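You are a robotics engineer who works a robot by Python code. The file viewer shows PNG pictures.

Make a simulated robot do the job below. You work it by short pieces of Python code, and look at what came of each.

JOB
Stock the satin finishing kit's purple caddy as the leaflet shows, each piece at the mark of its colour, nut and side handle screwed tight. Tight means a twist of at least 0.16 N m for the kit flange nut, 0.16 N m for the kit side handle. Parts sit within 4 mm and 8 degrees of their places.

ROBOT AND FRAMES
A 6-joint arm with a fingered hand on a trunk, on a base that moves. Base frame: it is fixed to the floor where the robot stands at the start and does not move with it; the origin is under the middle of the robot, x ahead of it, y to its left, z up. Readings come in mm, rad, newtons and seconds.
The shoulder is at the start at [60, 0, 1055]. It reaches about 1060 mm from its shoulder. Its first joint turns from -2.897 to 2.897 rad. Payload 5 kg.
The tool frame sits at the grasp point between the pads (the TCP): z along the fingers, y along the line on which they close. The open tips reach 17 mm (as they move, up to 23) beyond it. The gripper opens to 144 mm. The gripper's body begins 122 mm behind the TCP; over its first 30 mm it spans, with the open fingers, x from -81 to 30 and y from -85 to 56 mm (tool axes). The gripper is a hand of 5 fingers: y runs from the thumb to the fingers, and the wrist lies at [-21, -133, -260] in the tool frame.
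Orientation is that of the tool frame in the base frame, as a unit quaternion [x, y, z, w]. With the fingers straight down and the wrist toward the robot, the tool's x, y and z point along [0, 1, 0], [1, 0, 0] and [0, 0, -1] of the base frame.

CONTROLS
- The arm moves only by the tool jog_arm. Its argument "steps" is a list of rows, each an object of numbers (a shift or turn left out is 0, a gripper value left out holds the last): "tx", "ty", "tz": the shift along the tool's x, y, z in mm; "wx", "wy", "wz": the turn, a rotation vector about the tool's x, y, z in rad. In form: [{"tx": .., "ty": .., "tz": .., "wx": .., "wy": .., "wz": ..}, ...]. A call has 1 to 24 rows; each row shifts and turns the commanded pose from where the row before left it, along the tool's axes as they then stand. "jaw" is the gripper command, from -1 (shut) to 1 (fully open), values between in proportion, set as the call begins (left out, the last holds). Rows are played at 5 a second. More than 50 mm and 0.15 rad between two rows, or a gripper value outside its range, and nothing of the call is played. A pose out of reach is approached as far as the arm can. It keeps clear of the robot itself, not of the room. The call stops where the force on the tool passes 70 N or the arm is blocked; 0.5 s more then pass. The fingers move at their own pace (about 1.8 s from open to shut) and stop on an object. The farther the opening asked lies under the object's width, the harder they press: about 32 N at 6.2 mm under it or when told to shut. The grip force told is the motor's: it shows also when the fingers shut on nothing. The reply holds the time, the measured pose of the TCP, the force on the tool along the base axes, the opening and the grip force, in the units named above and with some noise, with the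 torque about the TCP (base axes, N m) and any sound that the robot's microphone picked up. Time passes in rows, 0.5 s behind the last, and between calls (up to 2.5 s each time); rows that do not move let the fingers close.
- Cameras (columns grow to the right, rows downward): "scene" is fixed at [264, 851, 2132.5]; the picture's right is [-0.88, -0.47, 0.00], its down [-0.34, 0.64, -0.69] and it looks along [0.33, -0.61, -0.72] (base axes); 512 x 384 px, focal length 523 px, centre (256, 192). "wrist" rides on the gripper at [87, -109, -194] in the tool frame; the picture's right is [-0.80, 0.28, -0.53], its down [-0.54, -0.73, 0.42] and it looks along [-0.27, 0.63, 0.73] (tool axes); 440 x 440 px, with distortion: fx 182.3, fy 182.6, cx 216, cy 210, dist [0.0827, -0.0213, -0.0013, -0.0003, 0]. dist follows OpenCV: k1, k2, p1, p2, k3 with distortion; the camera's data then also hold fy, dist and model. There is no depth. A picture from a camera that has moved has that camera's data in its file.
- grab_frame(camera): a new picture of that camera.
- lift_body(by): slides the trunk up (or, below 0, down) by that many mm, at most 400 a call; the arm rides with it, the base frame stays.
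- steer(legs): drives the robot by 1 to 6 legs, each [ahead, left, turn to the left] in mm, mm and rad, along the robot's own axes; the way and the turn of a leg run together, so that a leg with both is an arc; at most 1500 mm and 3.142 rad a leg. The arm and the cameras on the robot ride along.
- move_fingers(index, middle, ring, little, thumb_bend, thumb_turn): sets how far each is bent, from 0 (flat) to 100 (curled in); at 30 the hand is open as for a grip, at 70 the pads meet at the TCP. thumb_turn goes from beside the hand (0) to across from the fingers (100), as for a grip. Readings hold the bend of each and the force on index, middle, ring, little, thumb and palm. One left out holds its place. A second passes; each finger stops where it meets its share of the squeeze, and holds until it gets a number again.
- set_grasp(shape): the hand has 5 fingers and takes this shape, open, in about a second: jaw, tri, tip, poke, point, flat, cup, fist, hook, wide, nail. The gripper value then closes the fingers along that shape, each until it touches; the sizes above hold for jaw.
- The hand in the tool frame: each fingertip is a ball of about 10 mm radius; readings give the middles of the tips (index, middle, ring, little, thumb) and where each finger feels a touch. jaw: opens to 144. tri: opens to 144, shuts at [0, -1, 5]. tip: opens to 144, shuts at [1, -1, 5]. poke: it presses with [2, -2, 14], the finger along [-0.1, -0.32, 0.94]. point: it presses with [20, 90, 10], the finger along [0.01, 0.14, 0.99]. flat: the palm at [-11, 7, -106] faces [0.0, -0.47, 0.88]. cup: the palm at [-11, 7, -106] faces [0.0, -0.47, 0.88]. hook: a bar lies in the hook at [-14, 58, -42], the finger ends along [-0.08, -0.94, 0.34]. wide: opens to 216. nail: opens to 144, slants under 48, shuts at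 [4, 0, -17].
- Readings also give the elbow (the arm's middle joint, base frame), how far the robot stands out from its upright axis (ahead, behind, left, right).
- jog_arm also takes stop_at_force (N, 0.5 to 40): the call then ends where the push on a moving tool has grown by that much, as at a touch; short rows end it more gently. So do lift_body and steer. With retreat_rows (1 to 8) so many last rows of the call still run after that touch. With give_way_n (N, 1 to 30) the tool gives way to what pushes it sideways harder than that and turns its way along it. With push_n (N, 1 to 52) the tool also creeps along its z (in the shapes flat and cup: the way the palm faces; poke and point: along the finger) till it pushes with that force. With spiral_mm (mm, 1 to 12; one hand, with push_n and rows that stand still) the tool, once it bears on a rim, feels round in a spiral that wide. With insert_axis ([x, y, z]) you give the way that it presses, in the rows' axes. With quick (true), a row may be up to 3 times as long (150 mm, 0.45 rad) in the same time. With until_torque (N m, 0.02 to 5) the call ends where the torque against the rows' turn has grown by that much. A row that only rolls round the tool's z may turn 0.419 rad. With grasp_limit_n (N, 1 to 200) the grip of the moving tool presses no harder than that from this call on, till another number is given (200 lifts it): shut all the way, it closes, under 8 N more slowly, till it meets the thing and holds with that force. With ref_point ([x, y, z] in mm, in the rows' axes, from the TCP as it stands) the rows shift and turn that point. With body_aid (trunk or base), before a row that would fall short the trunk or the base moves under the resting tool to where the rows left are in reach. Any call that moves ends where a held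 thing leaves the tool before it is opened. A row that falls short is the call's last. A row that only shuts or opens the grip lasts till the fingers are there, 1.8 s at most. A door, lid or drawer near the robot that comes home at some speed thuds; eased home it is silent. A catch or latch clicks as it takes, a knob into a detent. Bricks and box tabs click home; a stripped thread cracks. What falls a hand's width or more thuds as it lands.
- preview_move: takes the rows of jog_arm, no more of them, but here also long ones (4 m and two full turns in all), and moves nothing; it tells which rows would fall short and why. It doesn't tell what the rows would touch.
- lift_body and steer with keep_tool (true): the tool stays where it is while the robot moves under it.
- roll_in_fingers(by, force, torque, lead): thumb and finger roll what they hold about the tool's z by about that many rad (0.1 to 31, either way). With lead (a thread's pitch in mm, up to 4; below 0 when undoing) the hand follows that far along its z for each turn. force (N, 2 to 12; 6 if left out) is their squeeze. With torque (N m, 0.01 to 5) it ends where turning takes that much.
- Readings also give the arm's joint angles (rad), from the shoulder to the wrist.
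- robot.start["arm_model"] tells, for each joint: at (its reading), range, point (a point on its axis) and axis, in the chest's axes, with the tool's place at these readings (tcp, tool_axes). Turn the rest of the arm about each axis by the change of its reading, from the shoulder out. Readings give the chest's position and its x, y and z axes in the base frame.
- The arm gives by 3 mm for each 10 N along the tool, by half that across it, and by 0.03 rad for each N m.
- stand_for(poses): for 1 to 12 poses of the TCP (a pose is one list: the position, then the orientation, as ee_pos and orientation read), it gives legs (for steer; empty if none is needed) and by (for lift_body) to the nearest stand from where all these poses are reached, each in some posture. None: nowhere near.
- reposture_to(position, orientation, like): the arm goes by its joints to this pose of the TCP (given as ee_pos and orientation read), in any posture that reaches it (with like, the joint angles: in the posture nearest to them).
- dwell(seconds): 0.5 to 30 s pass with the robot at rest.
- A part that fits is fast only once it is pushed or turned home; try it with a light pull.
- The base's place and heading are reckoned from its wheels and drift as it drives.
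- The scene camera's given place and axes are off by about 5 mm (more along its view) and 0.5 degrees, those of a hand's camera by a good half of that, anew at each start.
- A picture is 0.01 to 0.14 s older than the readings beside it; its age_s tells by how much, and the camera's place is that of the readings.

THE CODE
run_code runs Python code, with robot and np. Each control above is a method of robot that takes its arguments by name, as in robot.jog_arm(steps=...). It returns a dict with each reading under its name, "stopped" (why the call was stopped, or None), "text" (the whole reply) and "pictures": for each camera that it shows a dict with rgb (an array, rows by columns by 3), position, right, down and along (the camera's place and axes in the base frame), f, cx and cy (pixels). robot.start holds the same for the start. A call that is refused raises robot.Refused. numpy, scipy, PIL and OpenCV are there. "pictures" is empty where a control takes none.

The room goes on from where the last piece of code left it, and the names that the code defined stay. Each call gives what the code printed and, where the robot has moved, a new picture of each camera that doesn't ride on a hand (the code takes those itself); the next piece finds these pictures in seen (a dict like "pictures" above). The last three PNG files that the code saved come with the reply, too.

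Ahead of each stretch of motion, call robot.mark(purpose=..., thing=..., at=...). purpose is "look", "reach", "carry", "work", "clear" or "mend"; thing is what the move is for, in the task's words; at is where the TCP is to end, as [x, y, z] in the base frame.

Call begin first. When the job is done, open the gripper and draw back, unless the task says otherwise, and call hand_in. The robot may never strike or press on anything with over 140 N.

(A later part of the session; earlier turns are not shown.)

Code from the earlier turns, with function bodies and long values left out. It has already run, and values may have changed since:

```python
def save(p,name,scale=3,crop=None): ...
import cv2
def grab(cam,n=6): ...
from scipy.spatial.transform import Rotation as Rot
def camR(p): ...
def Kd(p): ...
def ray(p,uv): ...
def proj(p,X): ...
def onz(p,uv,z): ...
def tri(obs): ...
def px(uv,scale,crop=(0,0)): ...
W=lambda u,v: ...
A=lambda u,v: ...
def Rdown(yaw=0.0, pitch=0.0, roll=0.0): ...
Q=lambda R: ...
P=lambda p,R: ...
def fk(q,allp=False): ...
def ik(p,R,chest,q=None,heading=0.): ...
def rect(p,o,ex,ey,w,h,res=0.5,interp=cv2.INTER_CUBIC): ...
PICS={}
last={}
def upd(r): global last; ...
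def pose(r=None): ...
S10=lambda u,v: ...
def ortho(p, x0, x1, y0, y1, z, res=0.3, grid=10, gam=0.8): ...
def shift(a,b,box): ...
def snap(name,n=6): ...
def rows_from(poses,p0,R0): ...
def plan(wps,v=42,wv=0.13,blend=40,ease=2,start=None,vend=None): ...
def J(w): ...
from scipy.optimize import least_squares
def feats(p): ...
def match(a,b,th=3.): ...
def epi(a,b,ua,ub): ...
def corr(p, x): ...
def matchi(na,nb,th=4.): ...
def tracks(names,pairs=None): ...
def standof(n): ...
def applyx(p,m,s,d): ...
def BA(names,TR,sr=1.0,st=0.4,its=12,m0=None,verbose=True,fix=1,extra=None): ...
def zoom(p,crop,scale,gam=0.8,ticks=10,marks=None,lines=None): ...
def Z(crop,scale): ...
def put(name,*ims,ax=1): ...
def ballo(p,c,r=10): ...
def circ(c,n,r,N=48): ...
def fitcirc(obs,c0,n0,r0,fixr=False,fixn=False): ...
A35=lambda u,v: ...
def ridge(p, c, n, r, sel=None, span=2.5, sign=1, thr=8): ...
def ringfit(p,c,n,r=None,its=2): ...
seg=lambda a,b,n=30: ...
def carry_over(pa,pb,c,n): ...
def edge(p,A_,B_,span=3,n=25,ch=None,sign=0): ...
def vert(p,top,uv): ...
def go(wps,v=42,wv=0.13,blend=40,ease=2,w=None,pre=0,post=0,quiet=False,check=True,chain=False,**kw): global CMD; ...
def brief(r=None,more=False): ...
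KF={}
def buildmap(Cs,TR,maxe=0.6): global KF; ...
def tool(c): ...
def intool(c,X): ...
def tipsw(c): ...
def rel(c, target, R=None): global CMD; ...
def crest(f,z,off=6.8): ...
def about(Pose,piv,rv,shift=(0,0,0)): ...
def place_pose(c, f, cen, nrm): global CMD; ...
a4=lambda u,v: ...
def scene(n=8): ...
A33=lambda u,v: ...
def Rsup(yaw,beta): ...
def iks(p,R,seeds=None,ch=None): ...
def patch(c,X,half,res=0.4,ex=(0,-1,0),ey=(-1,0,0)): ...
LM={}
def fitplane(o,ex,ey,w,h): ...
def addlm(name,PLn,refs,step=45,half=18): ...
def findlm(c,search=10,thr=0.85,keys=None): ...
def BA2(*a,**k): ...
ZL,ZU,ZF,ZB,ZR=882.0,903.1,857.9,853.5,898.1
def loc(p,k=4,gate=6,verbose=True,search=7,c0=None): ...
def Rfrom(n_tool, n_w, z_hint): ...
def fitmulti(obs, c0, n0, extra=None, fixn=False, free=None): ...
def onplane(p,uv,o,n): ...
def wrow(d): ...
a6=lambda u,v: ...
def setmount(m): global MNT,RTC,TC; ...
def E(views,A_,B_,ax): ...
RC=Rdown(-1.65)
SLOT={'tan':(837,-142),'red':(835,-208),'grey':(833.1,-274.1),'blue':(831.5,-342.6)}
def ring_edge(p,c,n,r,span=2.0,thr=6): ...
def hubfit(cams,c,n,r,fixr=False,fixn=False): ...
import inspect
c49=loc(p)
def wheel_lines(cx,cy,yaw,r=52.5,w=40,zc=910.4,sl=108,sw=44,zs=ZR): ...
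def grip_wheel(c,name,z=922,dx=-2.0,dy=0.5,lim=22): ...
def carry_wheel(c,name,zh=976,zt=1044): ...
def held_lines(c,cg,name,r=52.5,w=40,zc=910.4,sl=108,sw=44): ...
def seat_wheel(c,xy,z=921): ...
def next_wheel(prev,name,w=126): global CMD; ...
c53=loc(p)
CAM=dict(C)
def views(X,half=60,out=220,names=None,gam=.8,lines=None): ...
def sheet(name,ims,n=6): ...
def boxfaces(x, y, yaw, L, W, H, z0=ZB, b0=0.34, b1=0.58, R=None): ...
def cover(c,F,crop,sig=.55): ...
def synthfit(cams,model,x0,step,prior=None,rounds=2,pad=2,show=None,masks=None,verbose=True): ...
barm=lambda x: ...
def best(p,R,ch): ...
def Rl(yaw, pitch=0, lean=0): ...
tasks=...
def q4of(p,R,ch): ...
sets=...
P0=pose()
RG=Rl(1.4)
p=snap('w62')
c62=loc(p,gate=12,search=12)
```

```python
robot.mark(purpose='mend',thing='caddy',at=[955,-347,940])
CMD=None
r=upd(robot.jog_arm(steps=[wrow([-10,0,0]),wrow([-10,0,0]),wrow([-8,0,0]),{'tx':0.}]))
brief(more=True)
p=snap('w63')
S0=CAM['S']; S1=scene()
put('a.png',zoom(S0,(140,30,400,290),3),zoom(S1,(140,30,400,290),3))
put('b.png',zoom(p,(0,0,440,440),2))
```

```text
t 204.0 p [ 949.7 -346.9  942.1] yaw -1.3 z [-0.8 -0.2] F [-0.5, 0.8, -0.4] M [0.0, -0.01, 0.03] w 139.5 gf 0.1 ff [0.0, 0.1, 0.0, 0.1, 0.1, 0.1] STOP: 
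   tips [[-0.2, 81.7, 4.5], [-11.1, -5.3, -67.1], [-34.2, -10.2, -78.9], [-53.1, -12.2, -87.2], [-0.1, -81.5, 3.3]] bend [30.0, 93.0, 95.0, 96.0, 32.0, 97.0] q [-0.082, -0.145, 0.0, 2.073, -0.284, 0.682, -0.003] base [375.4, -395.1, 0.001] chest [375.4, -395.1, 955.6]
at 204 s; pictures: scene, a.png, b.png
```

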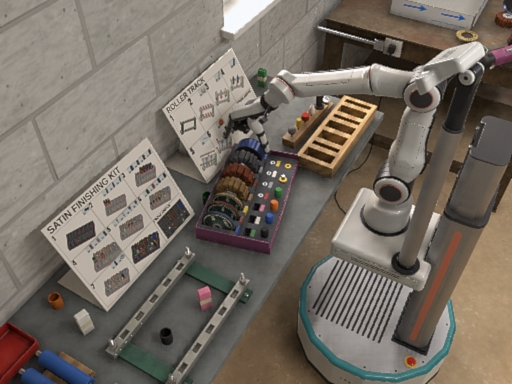

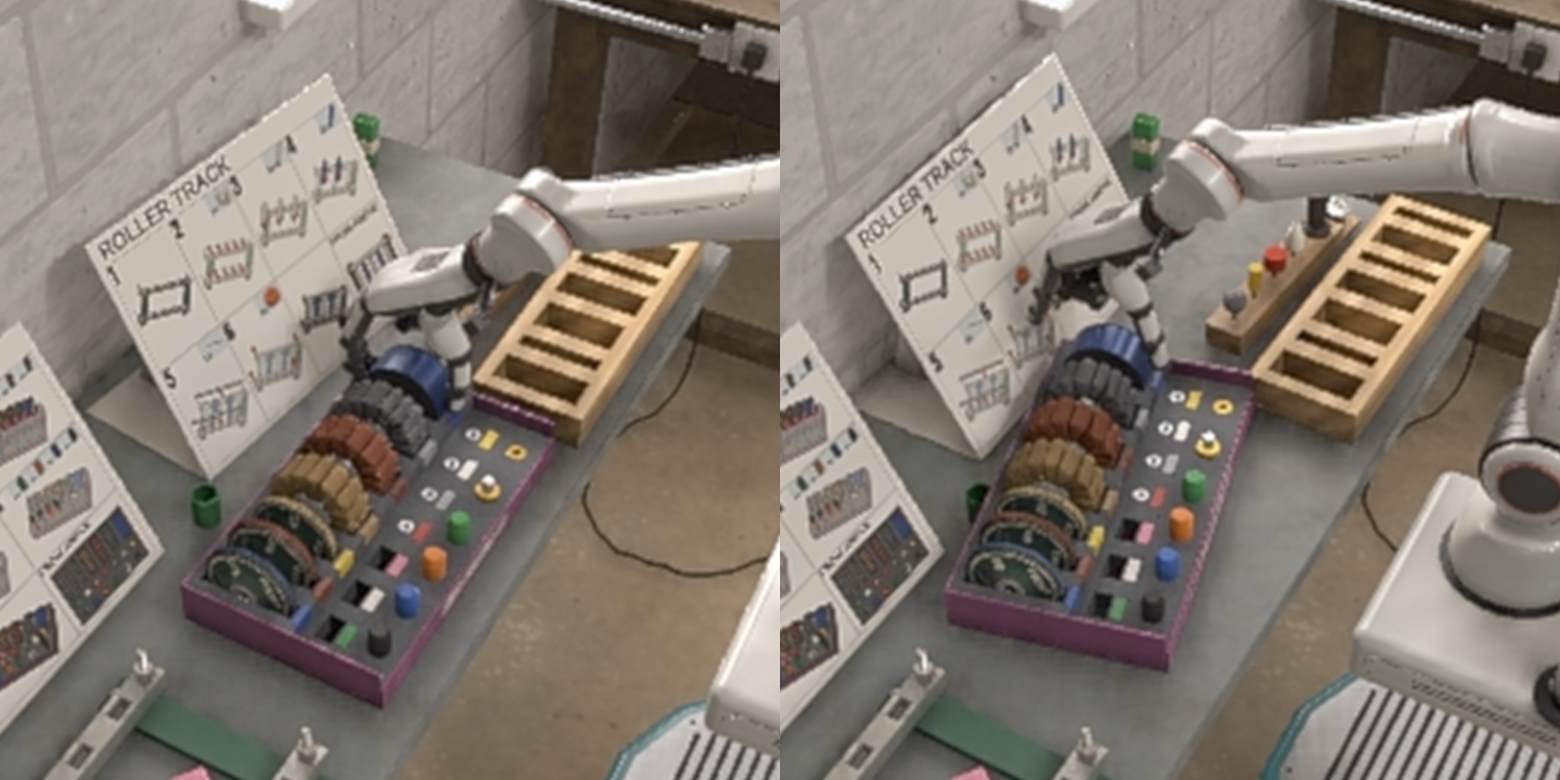

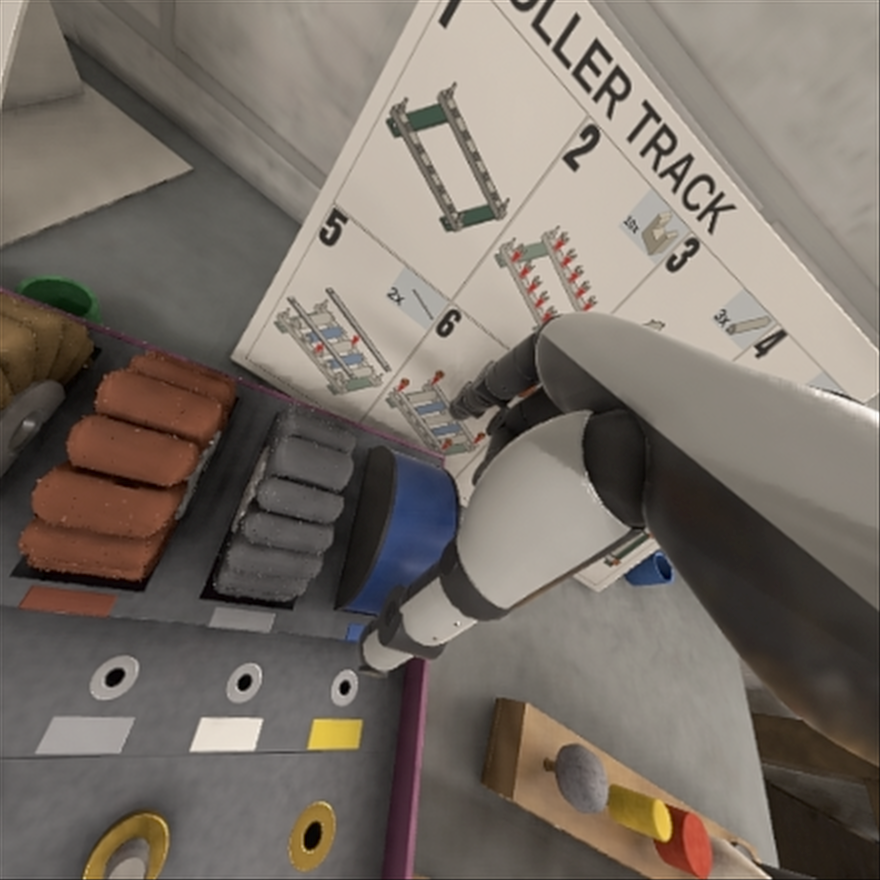

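```python
def rigid(x,X,c=(0,0,0)):
    Rz=Rot.from_euler('z',x[2],degrees=True).as_matrix(); return (np.array(X)-c)@Rz.T+c+np.array([x[0],x[1],0])
def samp(c,X,sig=.6):
    U=proj(c,X).astype(np.float32); g=cv2.GaussianBlur(c['rgb'].astype(np.float32),(0,0),sig)
    return np.stack([ndi.map_coordinates(g[...,k],[U[:,1],U[:,0]],order=1,mode='nearest') for k in range(3)],1)
from scipy import ndimage as ndi
def align(ca,cb,X,cen,x0,sigs=(2,1,.6)):
    x=np.array(x0,float)
    for sg in sigs:
        a=samp(ca,X,sg)
        def f(x):
            b=samp(cb,rigid(x,X,cen),sg); k=a.mean()/b.mean(); return (b*k-a).ravel()
        s=least_squares(f,x,loss='cauchy',f_scale=10,diff_step=None,x_scale=[1,1,.2],jac=lambda x:np.array([(f(x+d)-f(x-d))/(2*d.sum()) for d in np.diag([.3,.3,.05])]).T); x=s.x
    return x,np.sqrt((s.fun**2).mean())
gridp=lambda x0,x1,y0,y1,z,s=2:np.array([[a,b,z] for a in np.arange(x0,x1,s) for b in np.arange(y0,y1,s)],float)
CC=np.array([788,-182,0.])
Xc=np.vstack([gridp(722,762,-350,0,ZL),gridp(675,715,-360,-235,ZL)])
for y0 in (12,16,20):
    print('caddy',align(S0,S1,Xc,CC,[55,-10,y0]))
RCEN=np.array([706,-600,0.])
print('rack',align(S0,S1,gridp(645,770,-620,-415,ZR),RCEN,[0,0,0]))
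# leaflet plane
A,B,Ct,D=np.array([987,-160,856.]),np.array([925,-570,856.]),np.array([1071,-597,1113.]),np.array([1138,-183,1113.])
XL=np.array([A+(B-A)*u+(D-A)*v for u in np.linspace(0,1,120) for v in np.linspace(0,1,90) if (v>.45 or u<.35)])
LC=np.array([1030,-378,0.])
for y0 in ((40,0,6),(30,0,4),(50,0,8)): print('leaflet',align(S0,S1,XL,LC,y0,sigs=(3,2,1,.6)))
put('a.png',ortho(S0,620,1220,-700,80,ZL,res=1,grid=50),ortho(S1,620,1220,-700,80,ZL,res=1,grid=50))
```

```text
caddy (array([64.65, -8.6 , 14.27]), np.float32(9.643386))
caddy (array([64.65, -8.6 , 14.27]), np.float32(9.643392))
caddy (array([64.65, -8.6 , 14.27]), np.float32(9.643388))
rack (array([ 3.87, -4.8 , -1.36]), np.float32(5.7499585))
leaflet (array([ 53.08, -16.42,   7.05]), np.float32(14.7586775))
leaflet (array([ 53.08, -16.42,   7.05]), np.float32(14.759173))
leaflet (array([ 53.08, -16.42,   7.05]), np.float32(14.759086))
at 204 s; pictures: a.png
```

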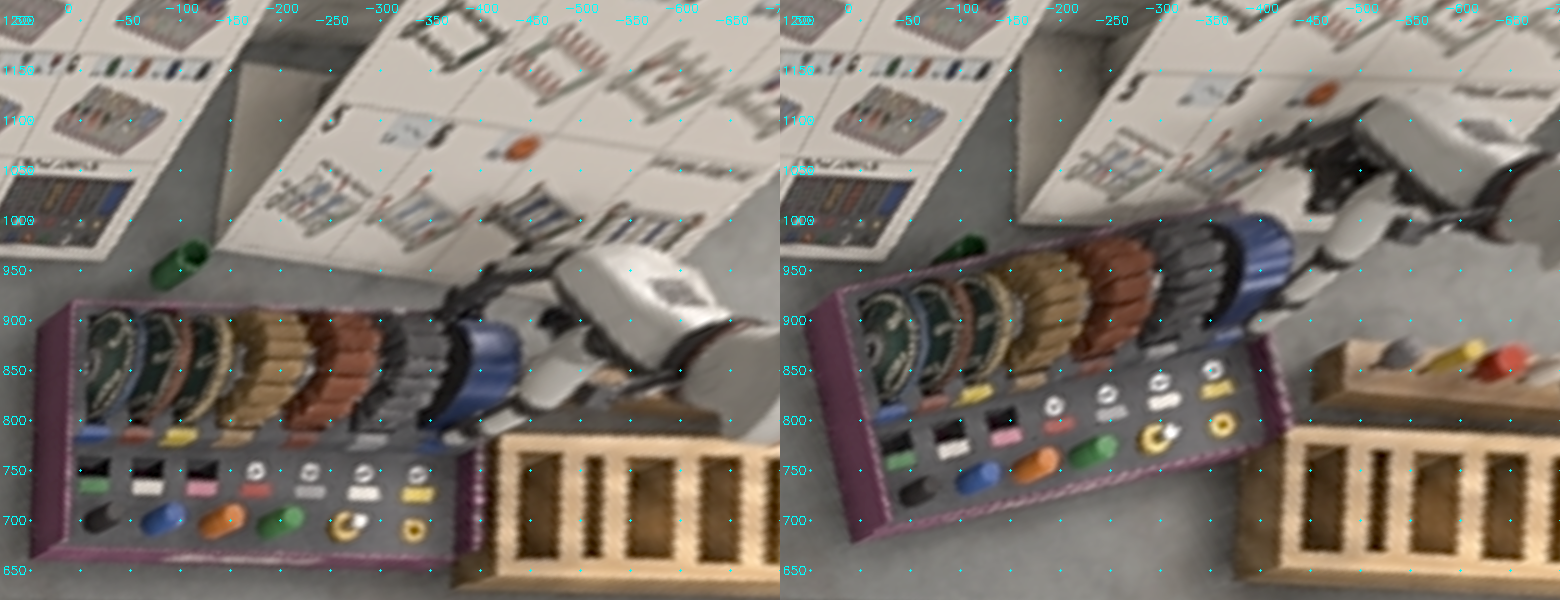

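```python
print({k:np.round(v['X'],1).tolist() for k,v in LM.items() if k[1]!='_'}); k0=list(LM)[0]; print({k:(v.shape if hasattr(v,'shape') else type(v)) for k,v in LM[k0].items()})
print(set(k[:2] for k in LM if k[1]=='_'))
print('rack corner',onz(c53,(375/2,437/2),ZR),onz(c53,(277/2,600/2),ZR),'caddy corners',onz(c53,(397/2,340/2),ZU),onz(c53,(268/2,547/2),ZU))
Xall=np.vstack([v[1] for v in KF.values()])
im=np.zeros((900,1300,3),np.uint8)
for X in Xall:
    cv2.circle(im,(int(600-X[1]*.7),int((1300-X[0])*.9)),1,(int(np.clip((X[2]-850),0,255)),255 if 850<X[2]<970 else 0,255 if X[2]<850 else 0),-1)
put('a.png',im)
```

```text
{'hr': [749.9, -177.4, 881.7], 'hg': [748.4, -231.5, 881.8], 'hw': [746.7, -284.8, 881.8], 'hy': [745.4, -338.6, 881.9], 'mr': [732.2, -178.0, 881.9], 'mg': [730.7, -231.9, 882.1], 'mw': [729.2, -284.8, 882.3], 'my': [727.3, -339.0, 882.1], 'mp': [733.6, -125.0, 882.2], 'mw2': [735.1, -73.0, 882.3], 'mg2': [736.4, -20.8, 882.3]}
{'X': (3,), 'half': <class 'int'>, 'T': (51, 51, 3), 'ref': <class 'str'>}
{'s_', 'r_'}
rack corner [ 778.42 -409.56  898.1 ] [ 636.59 -399.93  898.1 ] caddy corners [ 893.6  -384.03  903.1 ] [ 660.42 -377.74  903.1 ]
at 204 s; pictures: a.png
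```

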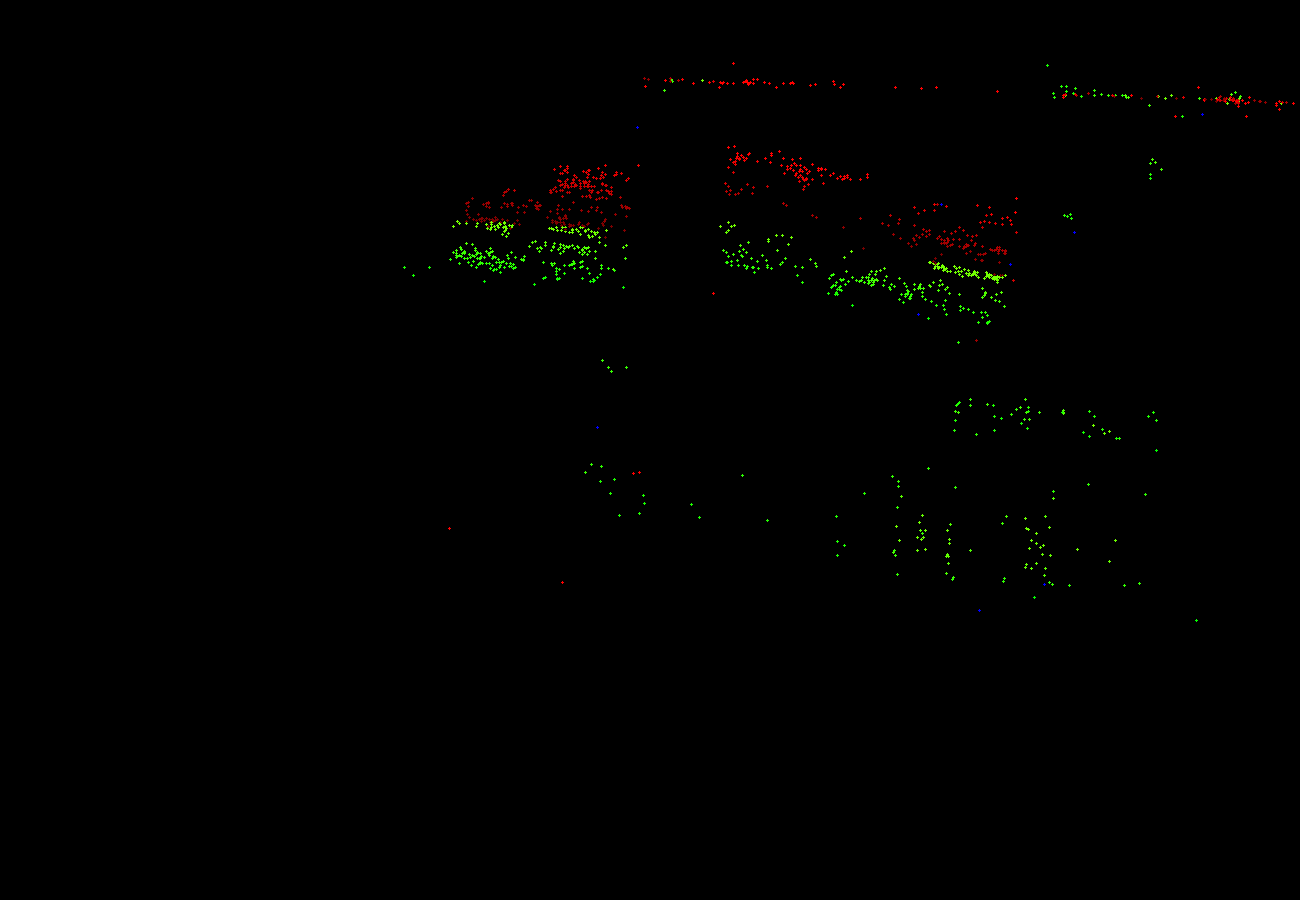

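```python
_go0=go
def go(wps,allow=False,**kw):
    r=_go0(wps,**kw)
    if r['stopped'] and not allow and not any(k in kw for k in('stop_at_force','until_torque','spiral_mm')):
        print('UNEXPECTED STOP:',r['stopped']); raise RuntimeError('stopped')
    return r
import copy
KF0=dict(KF); LM0={k:dict(v) for k,v in LM.items()}
def owner(X):
    X=np.atleast_2d(X); o=np.zeros(len(X),int)
    o[(X[:,0]<900)&(X[:,1]>-388)&(X[:,1]<30)&(X[:,0]>650)]=1
    o[(X[:,0]>=900)&(X[:,0]<1190)&(X[:,1]<-145)&(X[:,1]>-620)]=2
    o[(X[:,0]<790)&(X[:,1]<=-388)]=3
    return o
CEN={1:CC,2:LC,3:RCEN}
TO={1:np.array([64.65,-8.6,14.27]),2:np.array([53.08,-16.42,7.05]),3:np.array([3.87,-4.8,-1.36])}
def mv(X,T=None):
    T=T or TO; X=np.array(X,float); one=X.ndim==1; X=np.atleast_2d(X); o=owner(X); Y=X.copy()
    for k in T: Y[o==k]=rigid(T[k],X[o==k],CEN[k])
    return Y[0] if one else Y
K=lambda X:rigid(TO[1],X,CC)
def setmap():
    global KF,LM
    KF={n:(d[owner(x)!=3] if len(x) else d,mv(x)[owner(x)!=3] if len(x) else x,c) for n,(d,x,c) in KF0.items()}
    LM={}
    for k,l in LM0.items():
        l=dict(l); o=owner(l['X'])[0]
        if o:
            Rz=Rot.from_euler('z',TO[o][2],degrees=True).as_matrix()
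            l['X']=mv(l['X']); l['ex']=Rz@np.array(l.get('ex',(0,-1,0)),float); l['ey']=Rz@np.array(l.get('ey',(-1,0,0)),float)
        LM[k]=l
setmap()
print([(k,owner(LM0[k]['X'])[0]) for k in LM0 if k[1]=='_'])
c63=loc(PICS['w63'],gate=8,search=10,k=8)
print(pose()[0]-tool(c63)[0])
cadout=[np.array(a+(ZU,)) for a in((893.6,-384),(660.4,-377.7),(672,27),(905,20.5))]
outl=lambda P:np.vstack([seg(P[i],P[(i+1)%len(P)],40) for i in range(len(P))])
Lr=[K(l) for l in wheel_lines(*SLOT['blue'],-1.65,r=49.5,w=45,zc=907.4,sl=102,sw=48.6,zs=ZU)]
put('a.png',zoom(c63,(0,150,300,440),3.2,lines=Lr+[K(outl(cadout))]))
put('b.png',zoom(S0,(190,130,340,280),5,lines=[outl(cadout)]),zoom(S1,(190,130,340,280),5,lines=[K(outl(cadout))]))
print(K([831.4,-342.4,907.4]),K(cadout),mv([778.4,-409.6,898]),mv([636.6,-400,898]))
```

```text
[('s_120_210', np.int64(0)), ('s_120_255', np.int64(0)), ('s_165_210', np.int64(0)), ('s_165_255', np.int64(0)), ('s_210_165', np.int64(0)), ('s_210_210', np.int64(0)), ('s_210_255', np.int64(0)), ('s_255_120', np.int64(0)), ('s_255_165', np.int64(0)), ('s_255_210', np.int64(0)), ('s_255_255', np.int64(0)), ('s_300_120', np.int64(0)), ('s_300_165', np.int64(0)), ('s_300_210', np.int64(0)), ('s_300_255', np.int64(0)), ('s_345_30', np.int64(0)), ('s_345_75', np.int64(0)), ('s_345_120', np.int64(0)), ('s_345_165', np.int64(0)), ('s_345_210', np.int64(0)), ('s_345_255', np.int64(0)), ('s_390_30', np.int64(0)), ('s_390_75', np.int64(0)), ('s_390_120', np.int64(0)), ('s_390_165', np.int64(0)), ('s_390_210', np.int64(0)), ('r_30_30', np.int64(2)), ('r_30_75', np.int64(2)), ('r_30_120', np.int64(2)), ('r_30_165', np.int64(2)), ('r_30_210', np.int64(2)), ('r_30_255', np.int64(2)), ('r_75_30', np.int64(2)), ('r_75_75', np.int64(2)), ('r_75_255', np.int64(2)), ('r_120_255',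 np.int64(2)), ('r_255_210', np.int64(2)), ('r_300_120', np.int64(2)), ('r_300_165', np.int64(2)), ('r_300_210', np.int64(2)), ('r_300_255', np.int64(2)), ('r_345_75', np.int64(2)), ('r_345_120', np.int64(2)), ('r_345_165', np.int64(2)), ('r_345_210', np.int64(2)), ('r_345_255', np.int64(2)), ('r_390_30', np.int64(2)), ('r_390_75', np.int64(2)), ('r_390_120', np.int64(2)), ('r_390_165', np.int64(2)), ('r_390_210', np.int64(2)), ('r_390_255', np.int64(2))]
loc sift 78 lm 13 caddy 6 med 0.16 shift [ 1.68  1.14 -0.26] rot [-1.52  0.66  0.9 ] TOOL [ 950.59 -343.56  941.79]
[-0.89 -3.34  0.31]
code17:8: RuntimeWarning: invalid value encountered in cast
  T=lambda X:np.round((proj(p,X)-[x0,y0])*scale*16).astype(np.int32)
[ 934.25 -335.35  907.4 ] [[1004.78 -360.34  903.1 ]
 [ 777.23 -411.71  903.1 ]
 [ 688.71  -16.64  903.1 ]
 [ 916.13   34.49  903.1 ]] [ 786.77 -416.17  898.  ] [ 645.24 -403.21  898.  ]
at 204 s; pictures: a.png, b.png
```

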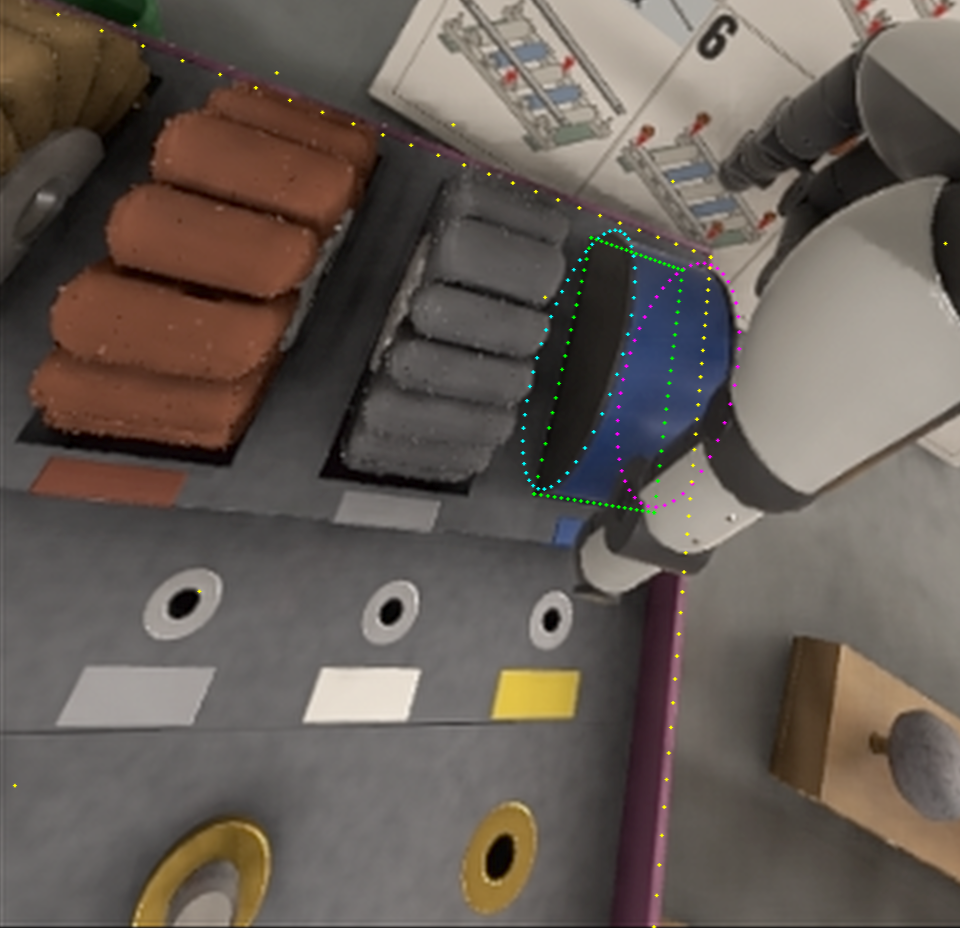

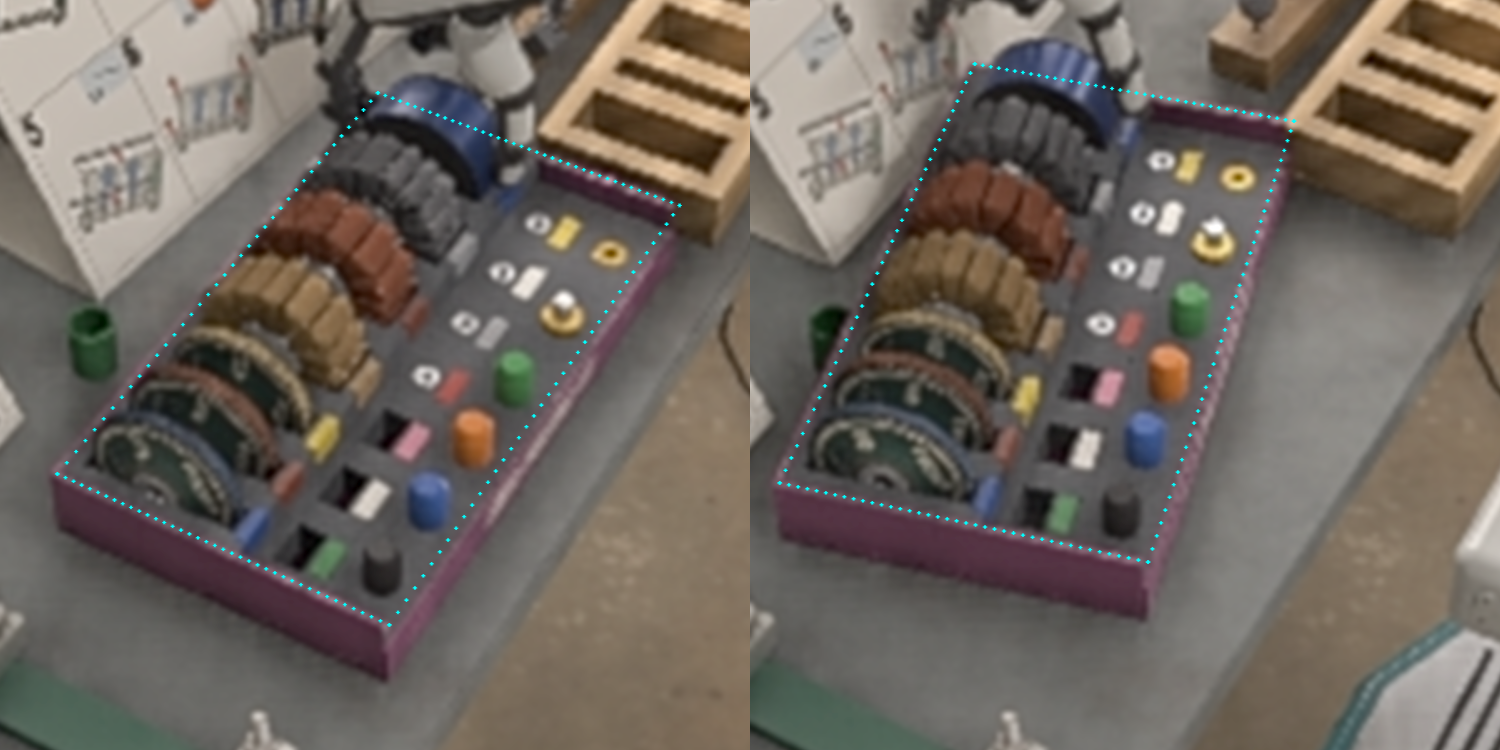

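```python
robot.mark(purpose='mend',thing='caddy',at=[833,-344,924])
CMD=None
T=rel(c63,(934.3,-335.3,924),Rl(12.6))
go([(T[0]+[0,0,10],T[1]),T],v=10,wv=.07,ease=1,w=122,chain=True,stop_at_force=8)
if last['stopped']: raise RuntimeError('stop')
r=upd(robot.jog_arm(steps=[{'tx':0.}],jaw=-1,grasp_limit_n=25)); brief(more=True)
if 85<last['grip_width']<102:
    T2=(T[0]+np.array([833-934.3,-341+335.3,0]),Rot.from_euler('z',-14.2,degrees=True).as_matrix()@T[1])
    go([T2],v=5,ease=1,chain=True,stop_at_force=30)
    S2=scene(); print(align(S0,S2,Xc,CC,[5,0,1]))
    put('b.png',zoom(S2,(150,80,350,280),5,lines=[outl(cadout)]))
```

```text
t 205.8 p [ 933.9 -337.1  925.7] yaw 12.6 z [-0.2 -0. ] F [1.1, 0.4, 0.9] M [-0.01, 0.0, 0.02] w 122.5 gf 0.0 ff [0.0, 0.1, 0.1, 0.0, 0.0, 0.0] STOP: 
t 208.8 p [ 933.7 -336.9  925.5] yaw 12.6 z [-0.3 -0. ] F [-0.9, -1.2, 0.8] M [0.0, 0.01, 0.01] w 90.0 gf 24.4 ff [22.1, 0.0, 0.0, 0.0, 22.5, 0.0] STOP: 
    {'mean force': [-0.07, -0.06, 0.18], 'touch': [[0.1, 47.9, 7.3], None, None, None, [-0.5, -50.1, 6.8]]}
   tips [[-0.3, 53.7, 5.6], [-12.1, -4.1, -83.0], [-35.1, -8.3, -91.7], [-52.2, -7.4, -100.4], [-0.2, -57.3, 4.0]] bend [45.0, 100.0, 100.0, 100.0, 45.0, 99.0] q [-0.023, -0.164, 0.0, 2.136, 0.065, 0.637, -0.52] base [375.4, -395.1, 0.001] chest [375.4, -395.1, 955.5]
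t 213.7 p [ 836.7 -344.1  929.4] yaw -1.6 z [1.1 0.1] F [10.3, -3.7, 7.4] M [-0.03, -0.34, -0.09] w 84.7 gf 25.4 ff [28.5, 0.0, 0.0, 0.0, 16.7, 0.0] STOP: 
    {'touch': [[-2.1, 57.0, 6.2], None, None, None, [-0.4, -36.8, 7.0]]}
(array([16.96, -4.45, -0.06]), np.float32(5.8320465))
at 215 s; pictures: scene, b.png
```

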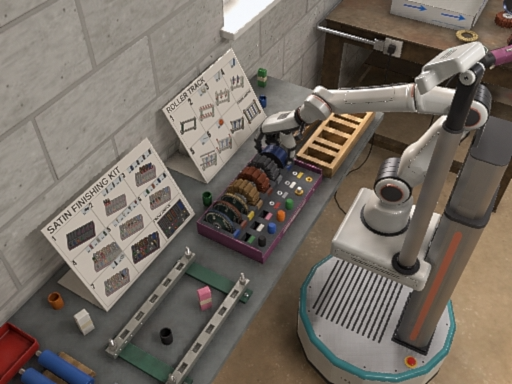

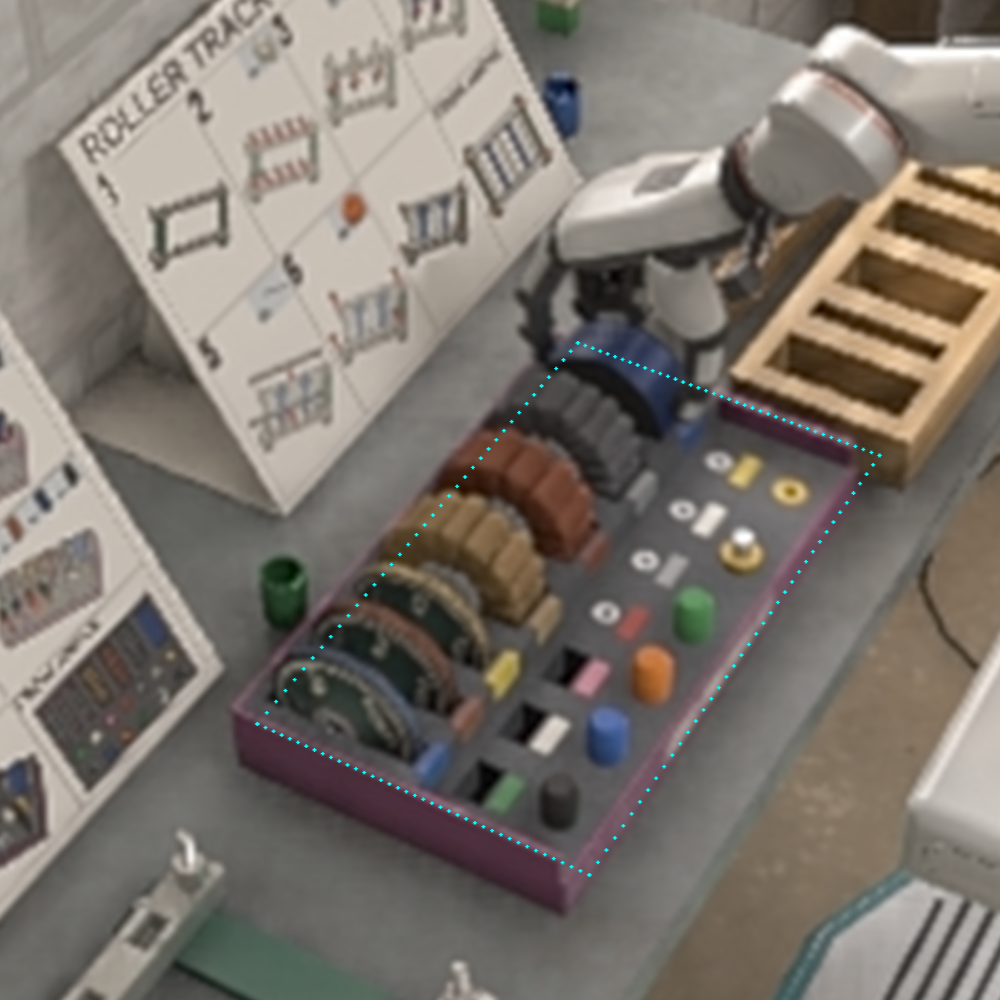

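```python
robot.mark(purpose='clear',thing='caddy',at=[842,-345,1015])
P0=pose()
go([(P0[0]+[3,-1,0],RC)],v=5,ease=0,w=122,post=3,allow=True)
r=go([(CMD[0]+[0,0,85],RC)] if CMD is not None else [(pose()[0]+[0,0,85],RC)],chain=True,v=30,allow=True)
S2=scene(); TO[1]=align(S0,S2,Xc,CC,[17,-4,0])[0]; TO[2]=align(S0,S2,XL,LC,TO[2],sigs=(1,.6))[0]; print(TO); setmap()
p=snap('w64'); c64=loc(p,gate=8,search=10,k=8); print(pose()[0]-tool(c64)[0])
put('a.png',zoom(c64,(0,0,440,440),2))
put('b.png',zoom(CAM['w20'],(0,0,440,440),2))
put('c.png',zoom(c49,(100,0,300,200),4.5))
print(mv([A,B+[0,0,0],Ct,D]))
```

```text
t 216.2 p [ 835.9 -345.3  924.5] yaw -1.8 z [-1.3  0. ] F [-1.0, -0.3, -0.8] M [0.01, 0.02, 0.0] w 126.0 gf 0.1 ff [0.0, 0.1, 0.0, 0.1, 0.1, 0.0] STOP: 
    {'mean force': [0.03, 0.06, 2.63]}
t 217.6 p [ 837.3 -343.8 1010.6] yaw -1.9 z [-1.3  0. ] F [0.8, 0.3, -0.2] M [-0.01, 0.0, 0.0] w 121.6 gf 0.1 ff [0.1, 0.0, 0.0, 0.0, 0.0, 0.0] STOP: 
{1: array([14.43, -2.95, -0.7 ]), 2: array([ 52.76, -16.35,   7.13]), 3: array([ 3.87, -4.8 , -1.36])}
loc sift 193 lm 22 caddy 8 med 0.22 shift [1.75 1.13 0.38] rot [0.95 0.78 0.22] TOOL [ 838.4  -341.7  1009.88]
[-1.1  -2.1   0.72]
[[1013.01 -183.38  856.  ]
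 [1002.42 -597.9   856.  ]
 [1150.64 -606.56 1113.  ]
 [1165.7  -187.45 1113.  ]]
at 218 s; pictures: scene, a.png, b.png, c.png
```

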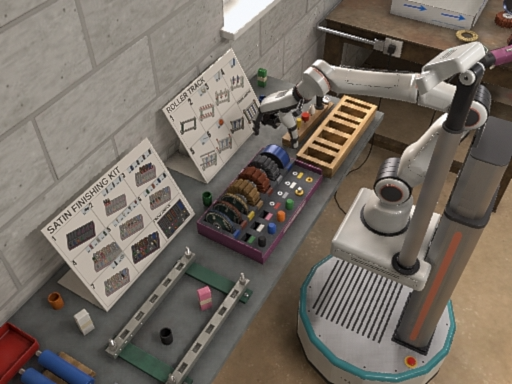

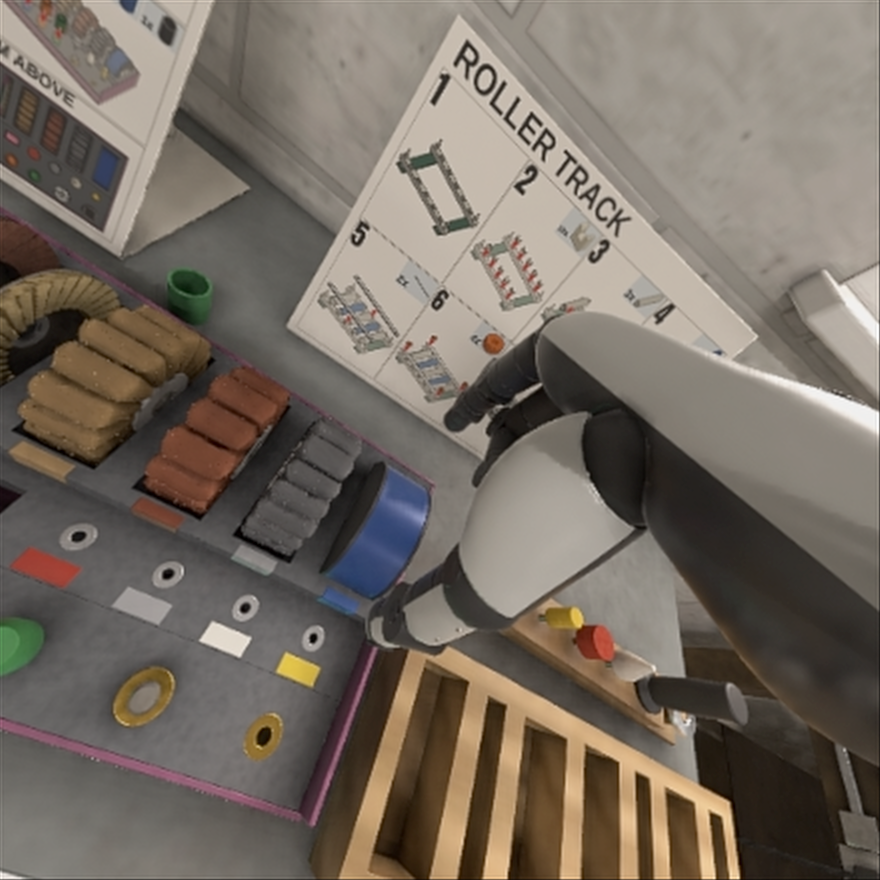

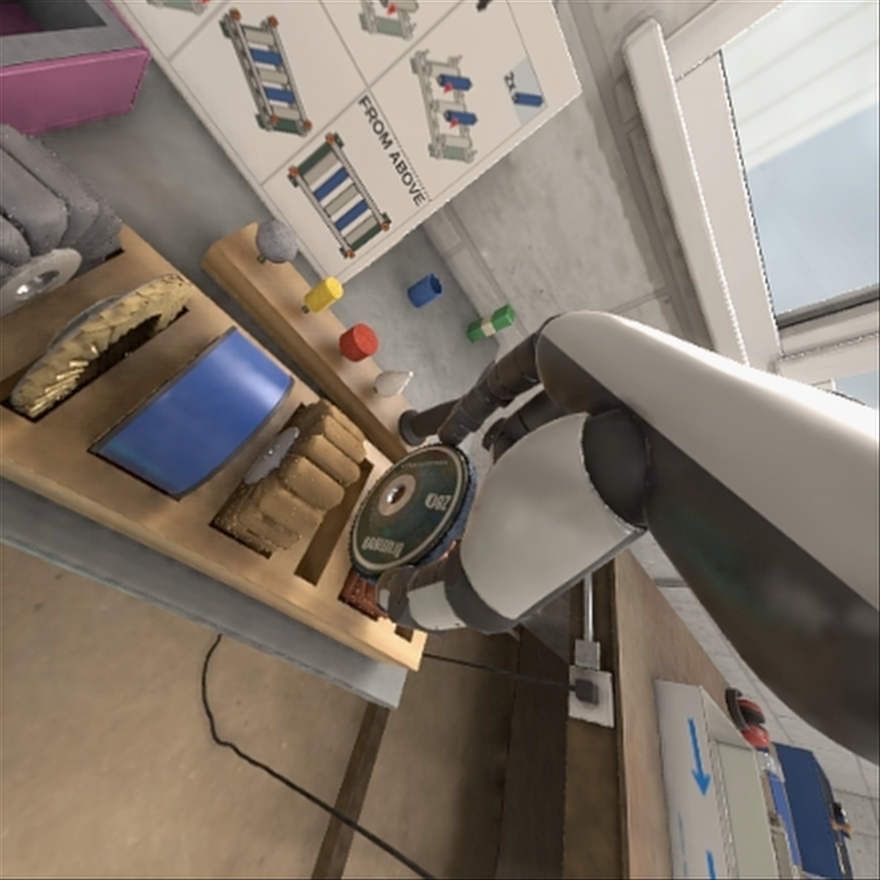

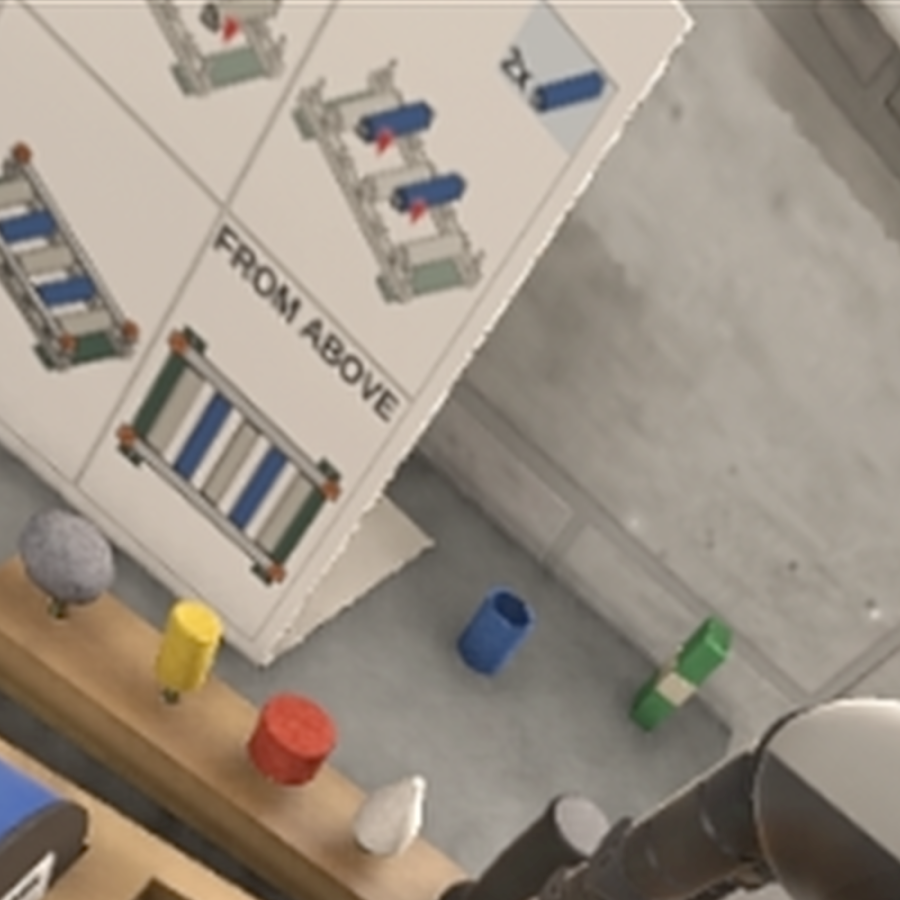

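```python
X2=np.vstack([x[owner(x)==2] for d,x,c in KF0.values() if len(x)])
m=X2.mean(0); n=np.linalg.svd(X2-m)[2][2]
for t in (6,3,1.5):
    k=np.abs((X2-m)@n)<t; m=X2[k].mean(0); n=np.linalg.svd(X2[k]-m)[2][2]
n*=-np.sign(n[0]); print(m,n,k.sum())
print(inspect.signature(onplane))
z=Z((100,0),4.5)
def hit(c,uv,m,n): v=ray(c,uv); return c['position']+v*((m-c['position'])@n)/(v@n)
E0,E1=hit(c49,z(265,663),m,n),hit(c49,z(690,25),m,n); print(E0,E1)
up=(E1-E0)/np.linalg.norm(E1-E0); inw=np.cross(n,up); inw*=np.sign(inw[1]); print(up,inw)
PL0=E0+up*(960-E0[2])/up[2]+inw*17-n*1
PL1=rigid(TO[2],PL0,LC); yw0=np.degrees(np.arctan2(-n[1],-n[0])); pit=np.degrees(np.arcsin(n[2])); print(PL0,PL1,yw0,pit)
RL1=Rl(yw0+TO[2][2],-pit,-45); RL0=Rl(yw0-2,-pit,-45)
ch=last['chest position']
for p,R in ((PL1,RL1),(PL1+[0,-60,10],RL1),(PL0,RL0),((920,-650,1050),RL1)): print(best(p,R,ch))
```

```text
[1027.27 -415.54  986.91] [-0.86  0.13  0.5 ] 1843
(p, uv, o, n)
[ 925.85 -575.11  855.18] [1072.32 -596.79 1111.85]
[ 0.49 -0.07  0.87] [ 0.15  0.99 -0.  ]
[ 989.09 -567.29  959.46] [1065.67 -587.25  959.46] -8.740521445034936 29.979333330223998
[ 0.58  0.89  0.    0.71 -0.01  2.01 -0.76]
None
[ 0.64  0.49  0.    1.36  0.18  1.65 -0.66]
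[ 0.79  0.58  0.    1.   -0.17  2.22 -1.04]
at 218 s; pictures: none, as the robot has not moved
```

```python
PL0=E0+up*(958-E0[2])/up[2]+inw*15-n*1; PL1=rigid(TO[2],PL0,LC)
RL1=Rl(yw0+TO[2][2]-4,-22,-40); RL0=Rl(yw0-4,-22,-40)
BIAS=np.array([-1.,-2.3,.5])
pre=PL1+[0,-42,8]
for p,R in ((PL1,RL1),(pre,RL1),(PL0,RL0),((930,-640,1020),RL1)): print(best(p,R,ch))
robot.mark(purpose='mend',thing='roller track leaflet',at=[round(float(a)) for a in PL1])
go([((850,-480,1030),Rl(-4,-8,-15)),((930,-640,1020),Rl(-5,-18,-35)),(pre+BIAS,RL1)],w=70,v=36,blend=50)
p=snap('w65'); c65=loc(p,gate=8,search=10,k=8); print(pose()[0]-tool(c65)[0],pre)
put('a.png',zoom(c65,(0,0,440,440),2,lines=[seg(mv(E0),rigid(TO[2],E1,LC),60)],marks=[PL1]))
```

```text
[ 0.59  0.7   0.    1.01  0.15  1.69 -0.75]
[ 0.64  0.81  0.    0.82  0.08  1.82 -0.8 ]
[ 0.64  0.39  0.    1.49  0.27  1.46 -0.71]
[ 0.79  0.44  0.    1.26  0.06  1.86 -0.98]
t 221.7 p [1065.8 -632.4  967.7] yaw -5.3 z [-13.1  38.1] F [-0.4, 0.6, -0.3] M [-0.03, 0.0, 0.02] w 67.9 gf 0.0 ff [0.0, 0.0, 0.1, 0.0, 0.1, 0.0] STOP: 
loc sift 107 lm 15 caddy 0 med 0.45 shift [ 3.48 -0.74 -0.38] rot [-1.79  2.57  1.39] TOOL [1066.81 -631.45  965.64]
[-1.01 -0.95  2.06] [1064.46 -631.23  965.46]
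at 222 s; pictures: scene, a.png
```

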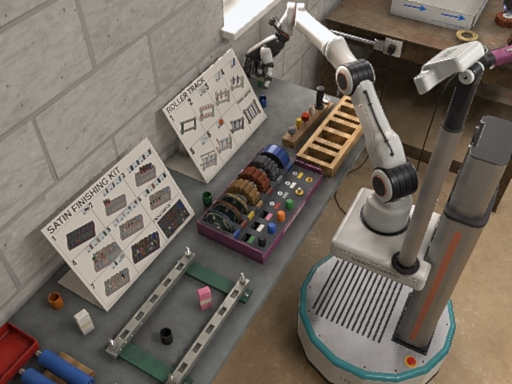

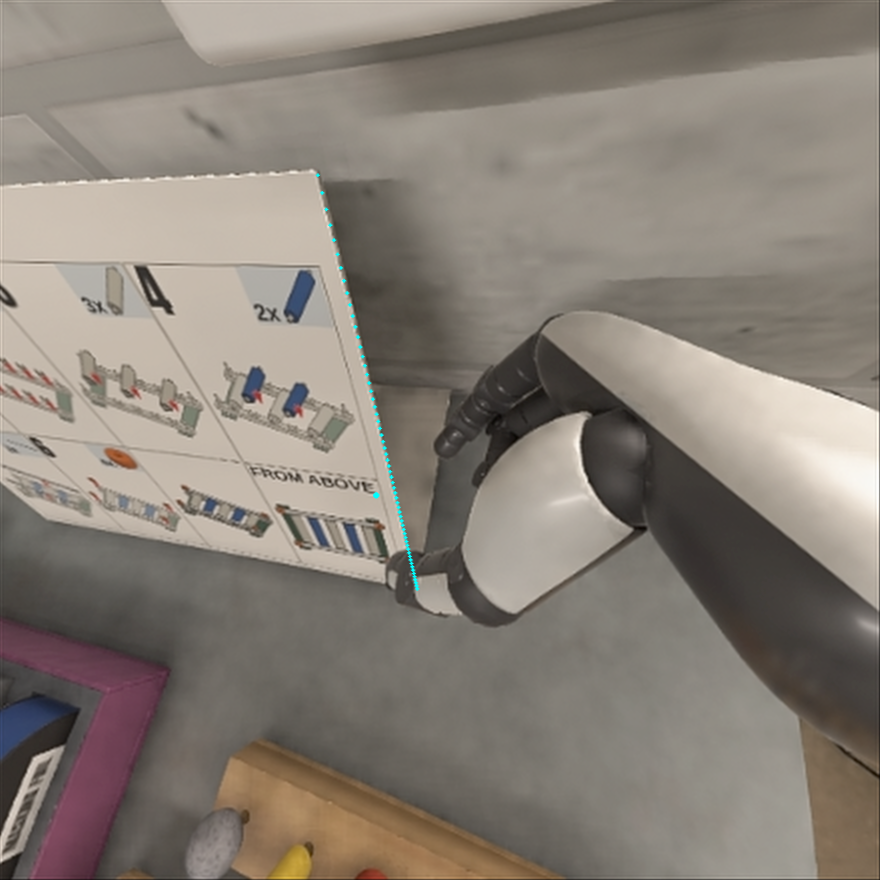

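```python
T=rel(c65,PL1+[0,-1,1],RL1)
go([T],v=10,ease=1,w=50,chain=True,stop_at_force=4)
if last['stopped']: raise RuntimeError('stop')
r=upd(robot.jog_arm(steps=[{'tx':0.}],jaw=-1,grasp_limit_n=15)); brief(more=True)
if last['grip_width']<10 and min(last['finger forces'][0],last['finger forces'][4])>5:
    T2=(T[0]+(PL0-PL1)+[2,0,0],RL0@RL1.T@T[1])
    go([T2],v=5,ease=1,chain=True,stop_at_force=18)
S3=scene(); print(align(S0,S3,XL[(XL[:,1]>-450)],LC,[15,0,-2],sigs=(3,2,1,.6)))
put('b.png',zoom(S0,(150,30,350,230),3.5),zoom(S3,(150,30,350,230),3.5))
```

```text
t 223.9 p [1063.8 -592.8  959.8] yaw -5.6 z [-12.7  38.2] F [-0.9, 0.8, -0.1] M [0.0, 0.01, 0.0] w 47.6 gf 0.1 ff [0.0, 0.1, 0.1, 0.0, 0.0, 0.0] STOP: 
t 226.6 p [1063.5 -592.7  959.4] yaw -5.4 z [-12.9  38.2] F [-0.8, 0.7, 0.6] M [-0.02, 0.01, -0.04] w 0.2 gf 14.8 ff [12.9, 0.0, 0.0, 0.0, 13.1, 0.1] STOP: 
    {'mean force': [-0.25, 0.14, 0.0], 'touch': [[3.7, 0.6, 4.4], None, None, None, [-0.1, -2.6, 4.8]]}
   tips [[1.7, 7.8, 6.6], [-11.8, -6.4, -76.7], [-34.5, -10.0, -85.7], [-51.4, -9.6, -94.9], [0.1, -10.0, 4.5]] bend [70.0, 97.0, 99.0, 100.0, 70.0, 100.0] q [0.59, 0.698, 0.0, 1.016, 0.148, 1.693, -0.756] base [375.4, -395.1, 0.001] chest [375.0, -395.3, 956.6]
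t 230.3 p [ 988.1 -570.8  959.2] yaw -12.5 z [-8.  39.9] F [-0.1, 0.3, 0.5] M [-0.05, 0.02, -0.04] w 0.2 gf 15.0 ff [14.0, 0.1, 0.1, 0.0, 13.5, 0.0] STOP: 
    {'touch': [[3.6, 1.2, 4.9], None, None, None, [-0.8, -2.3, 5.2]]}
(array([10.24, -2.67, -2.42]), np.float32(6.2960896))
at 230 s; pictures: scene, b.png
```

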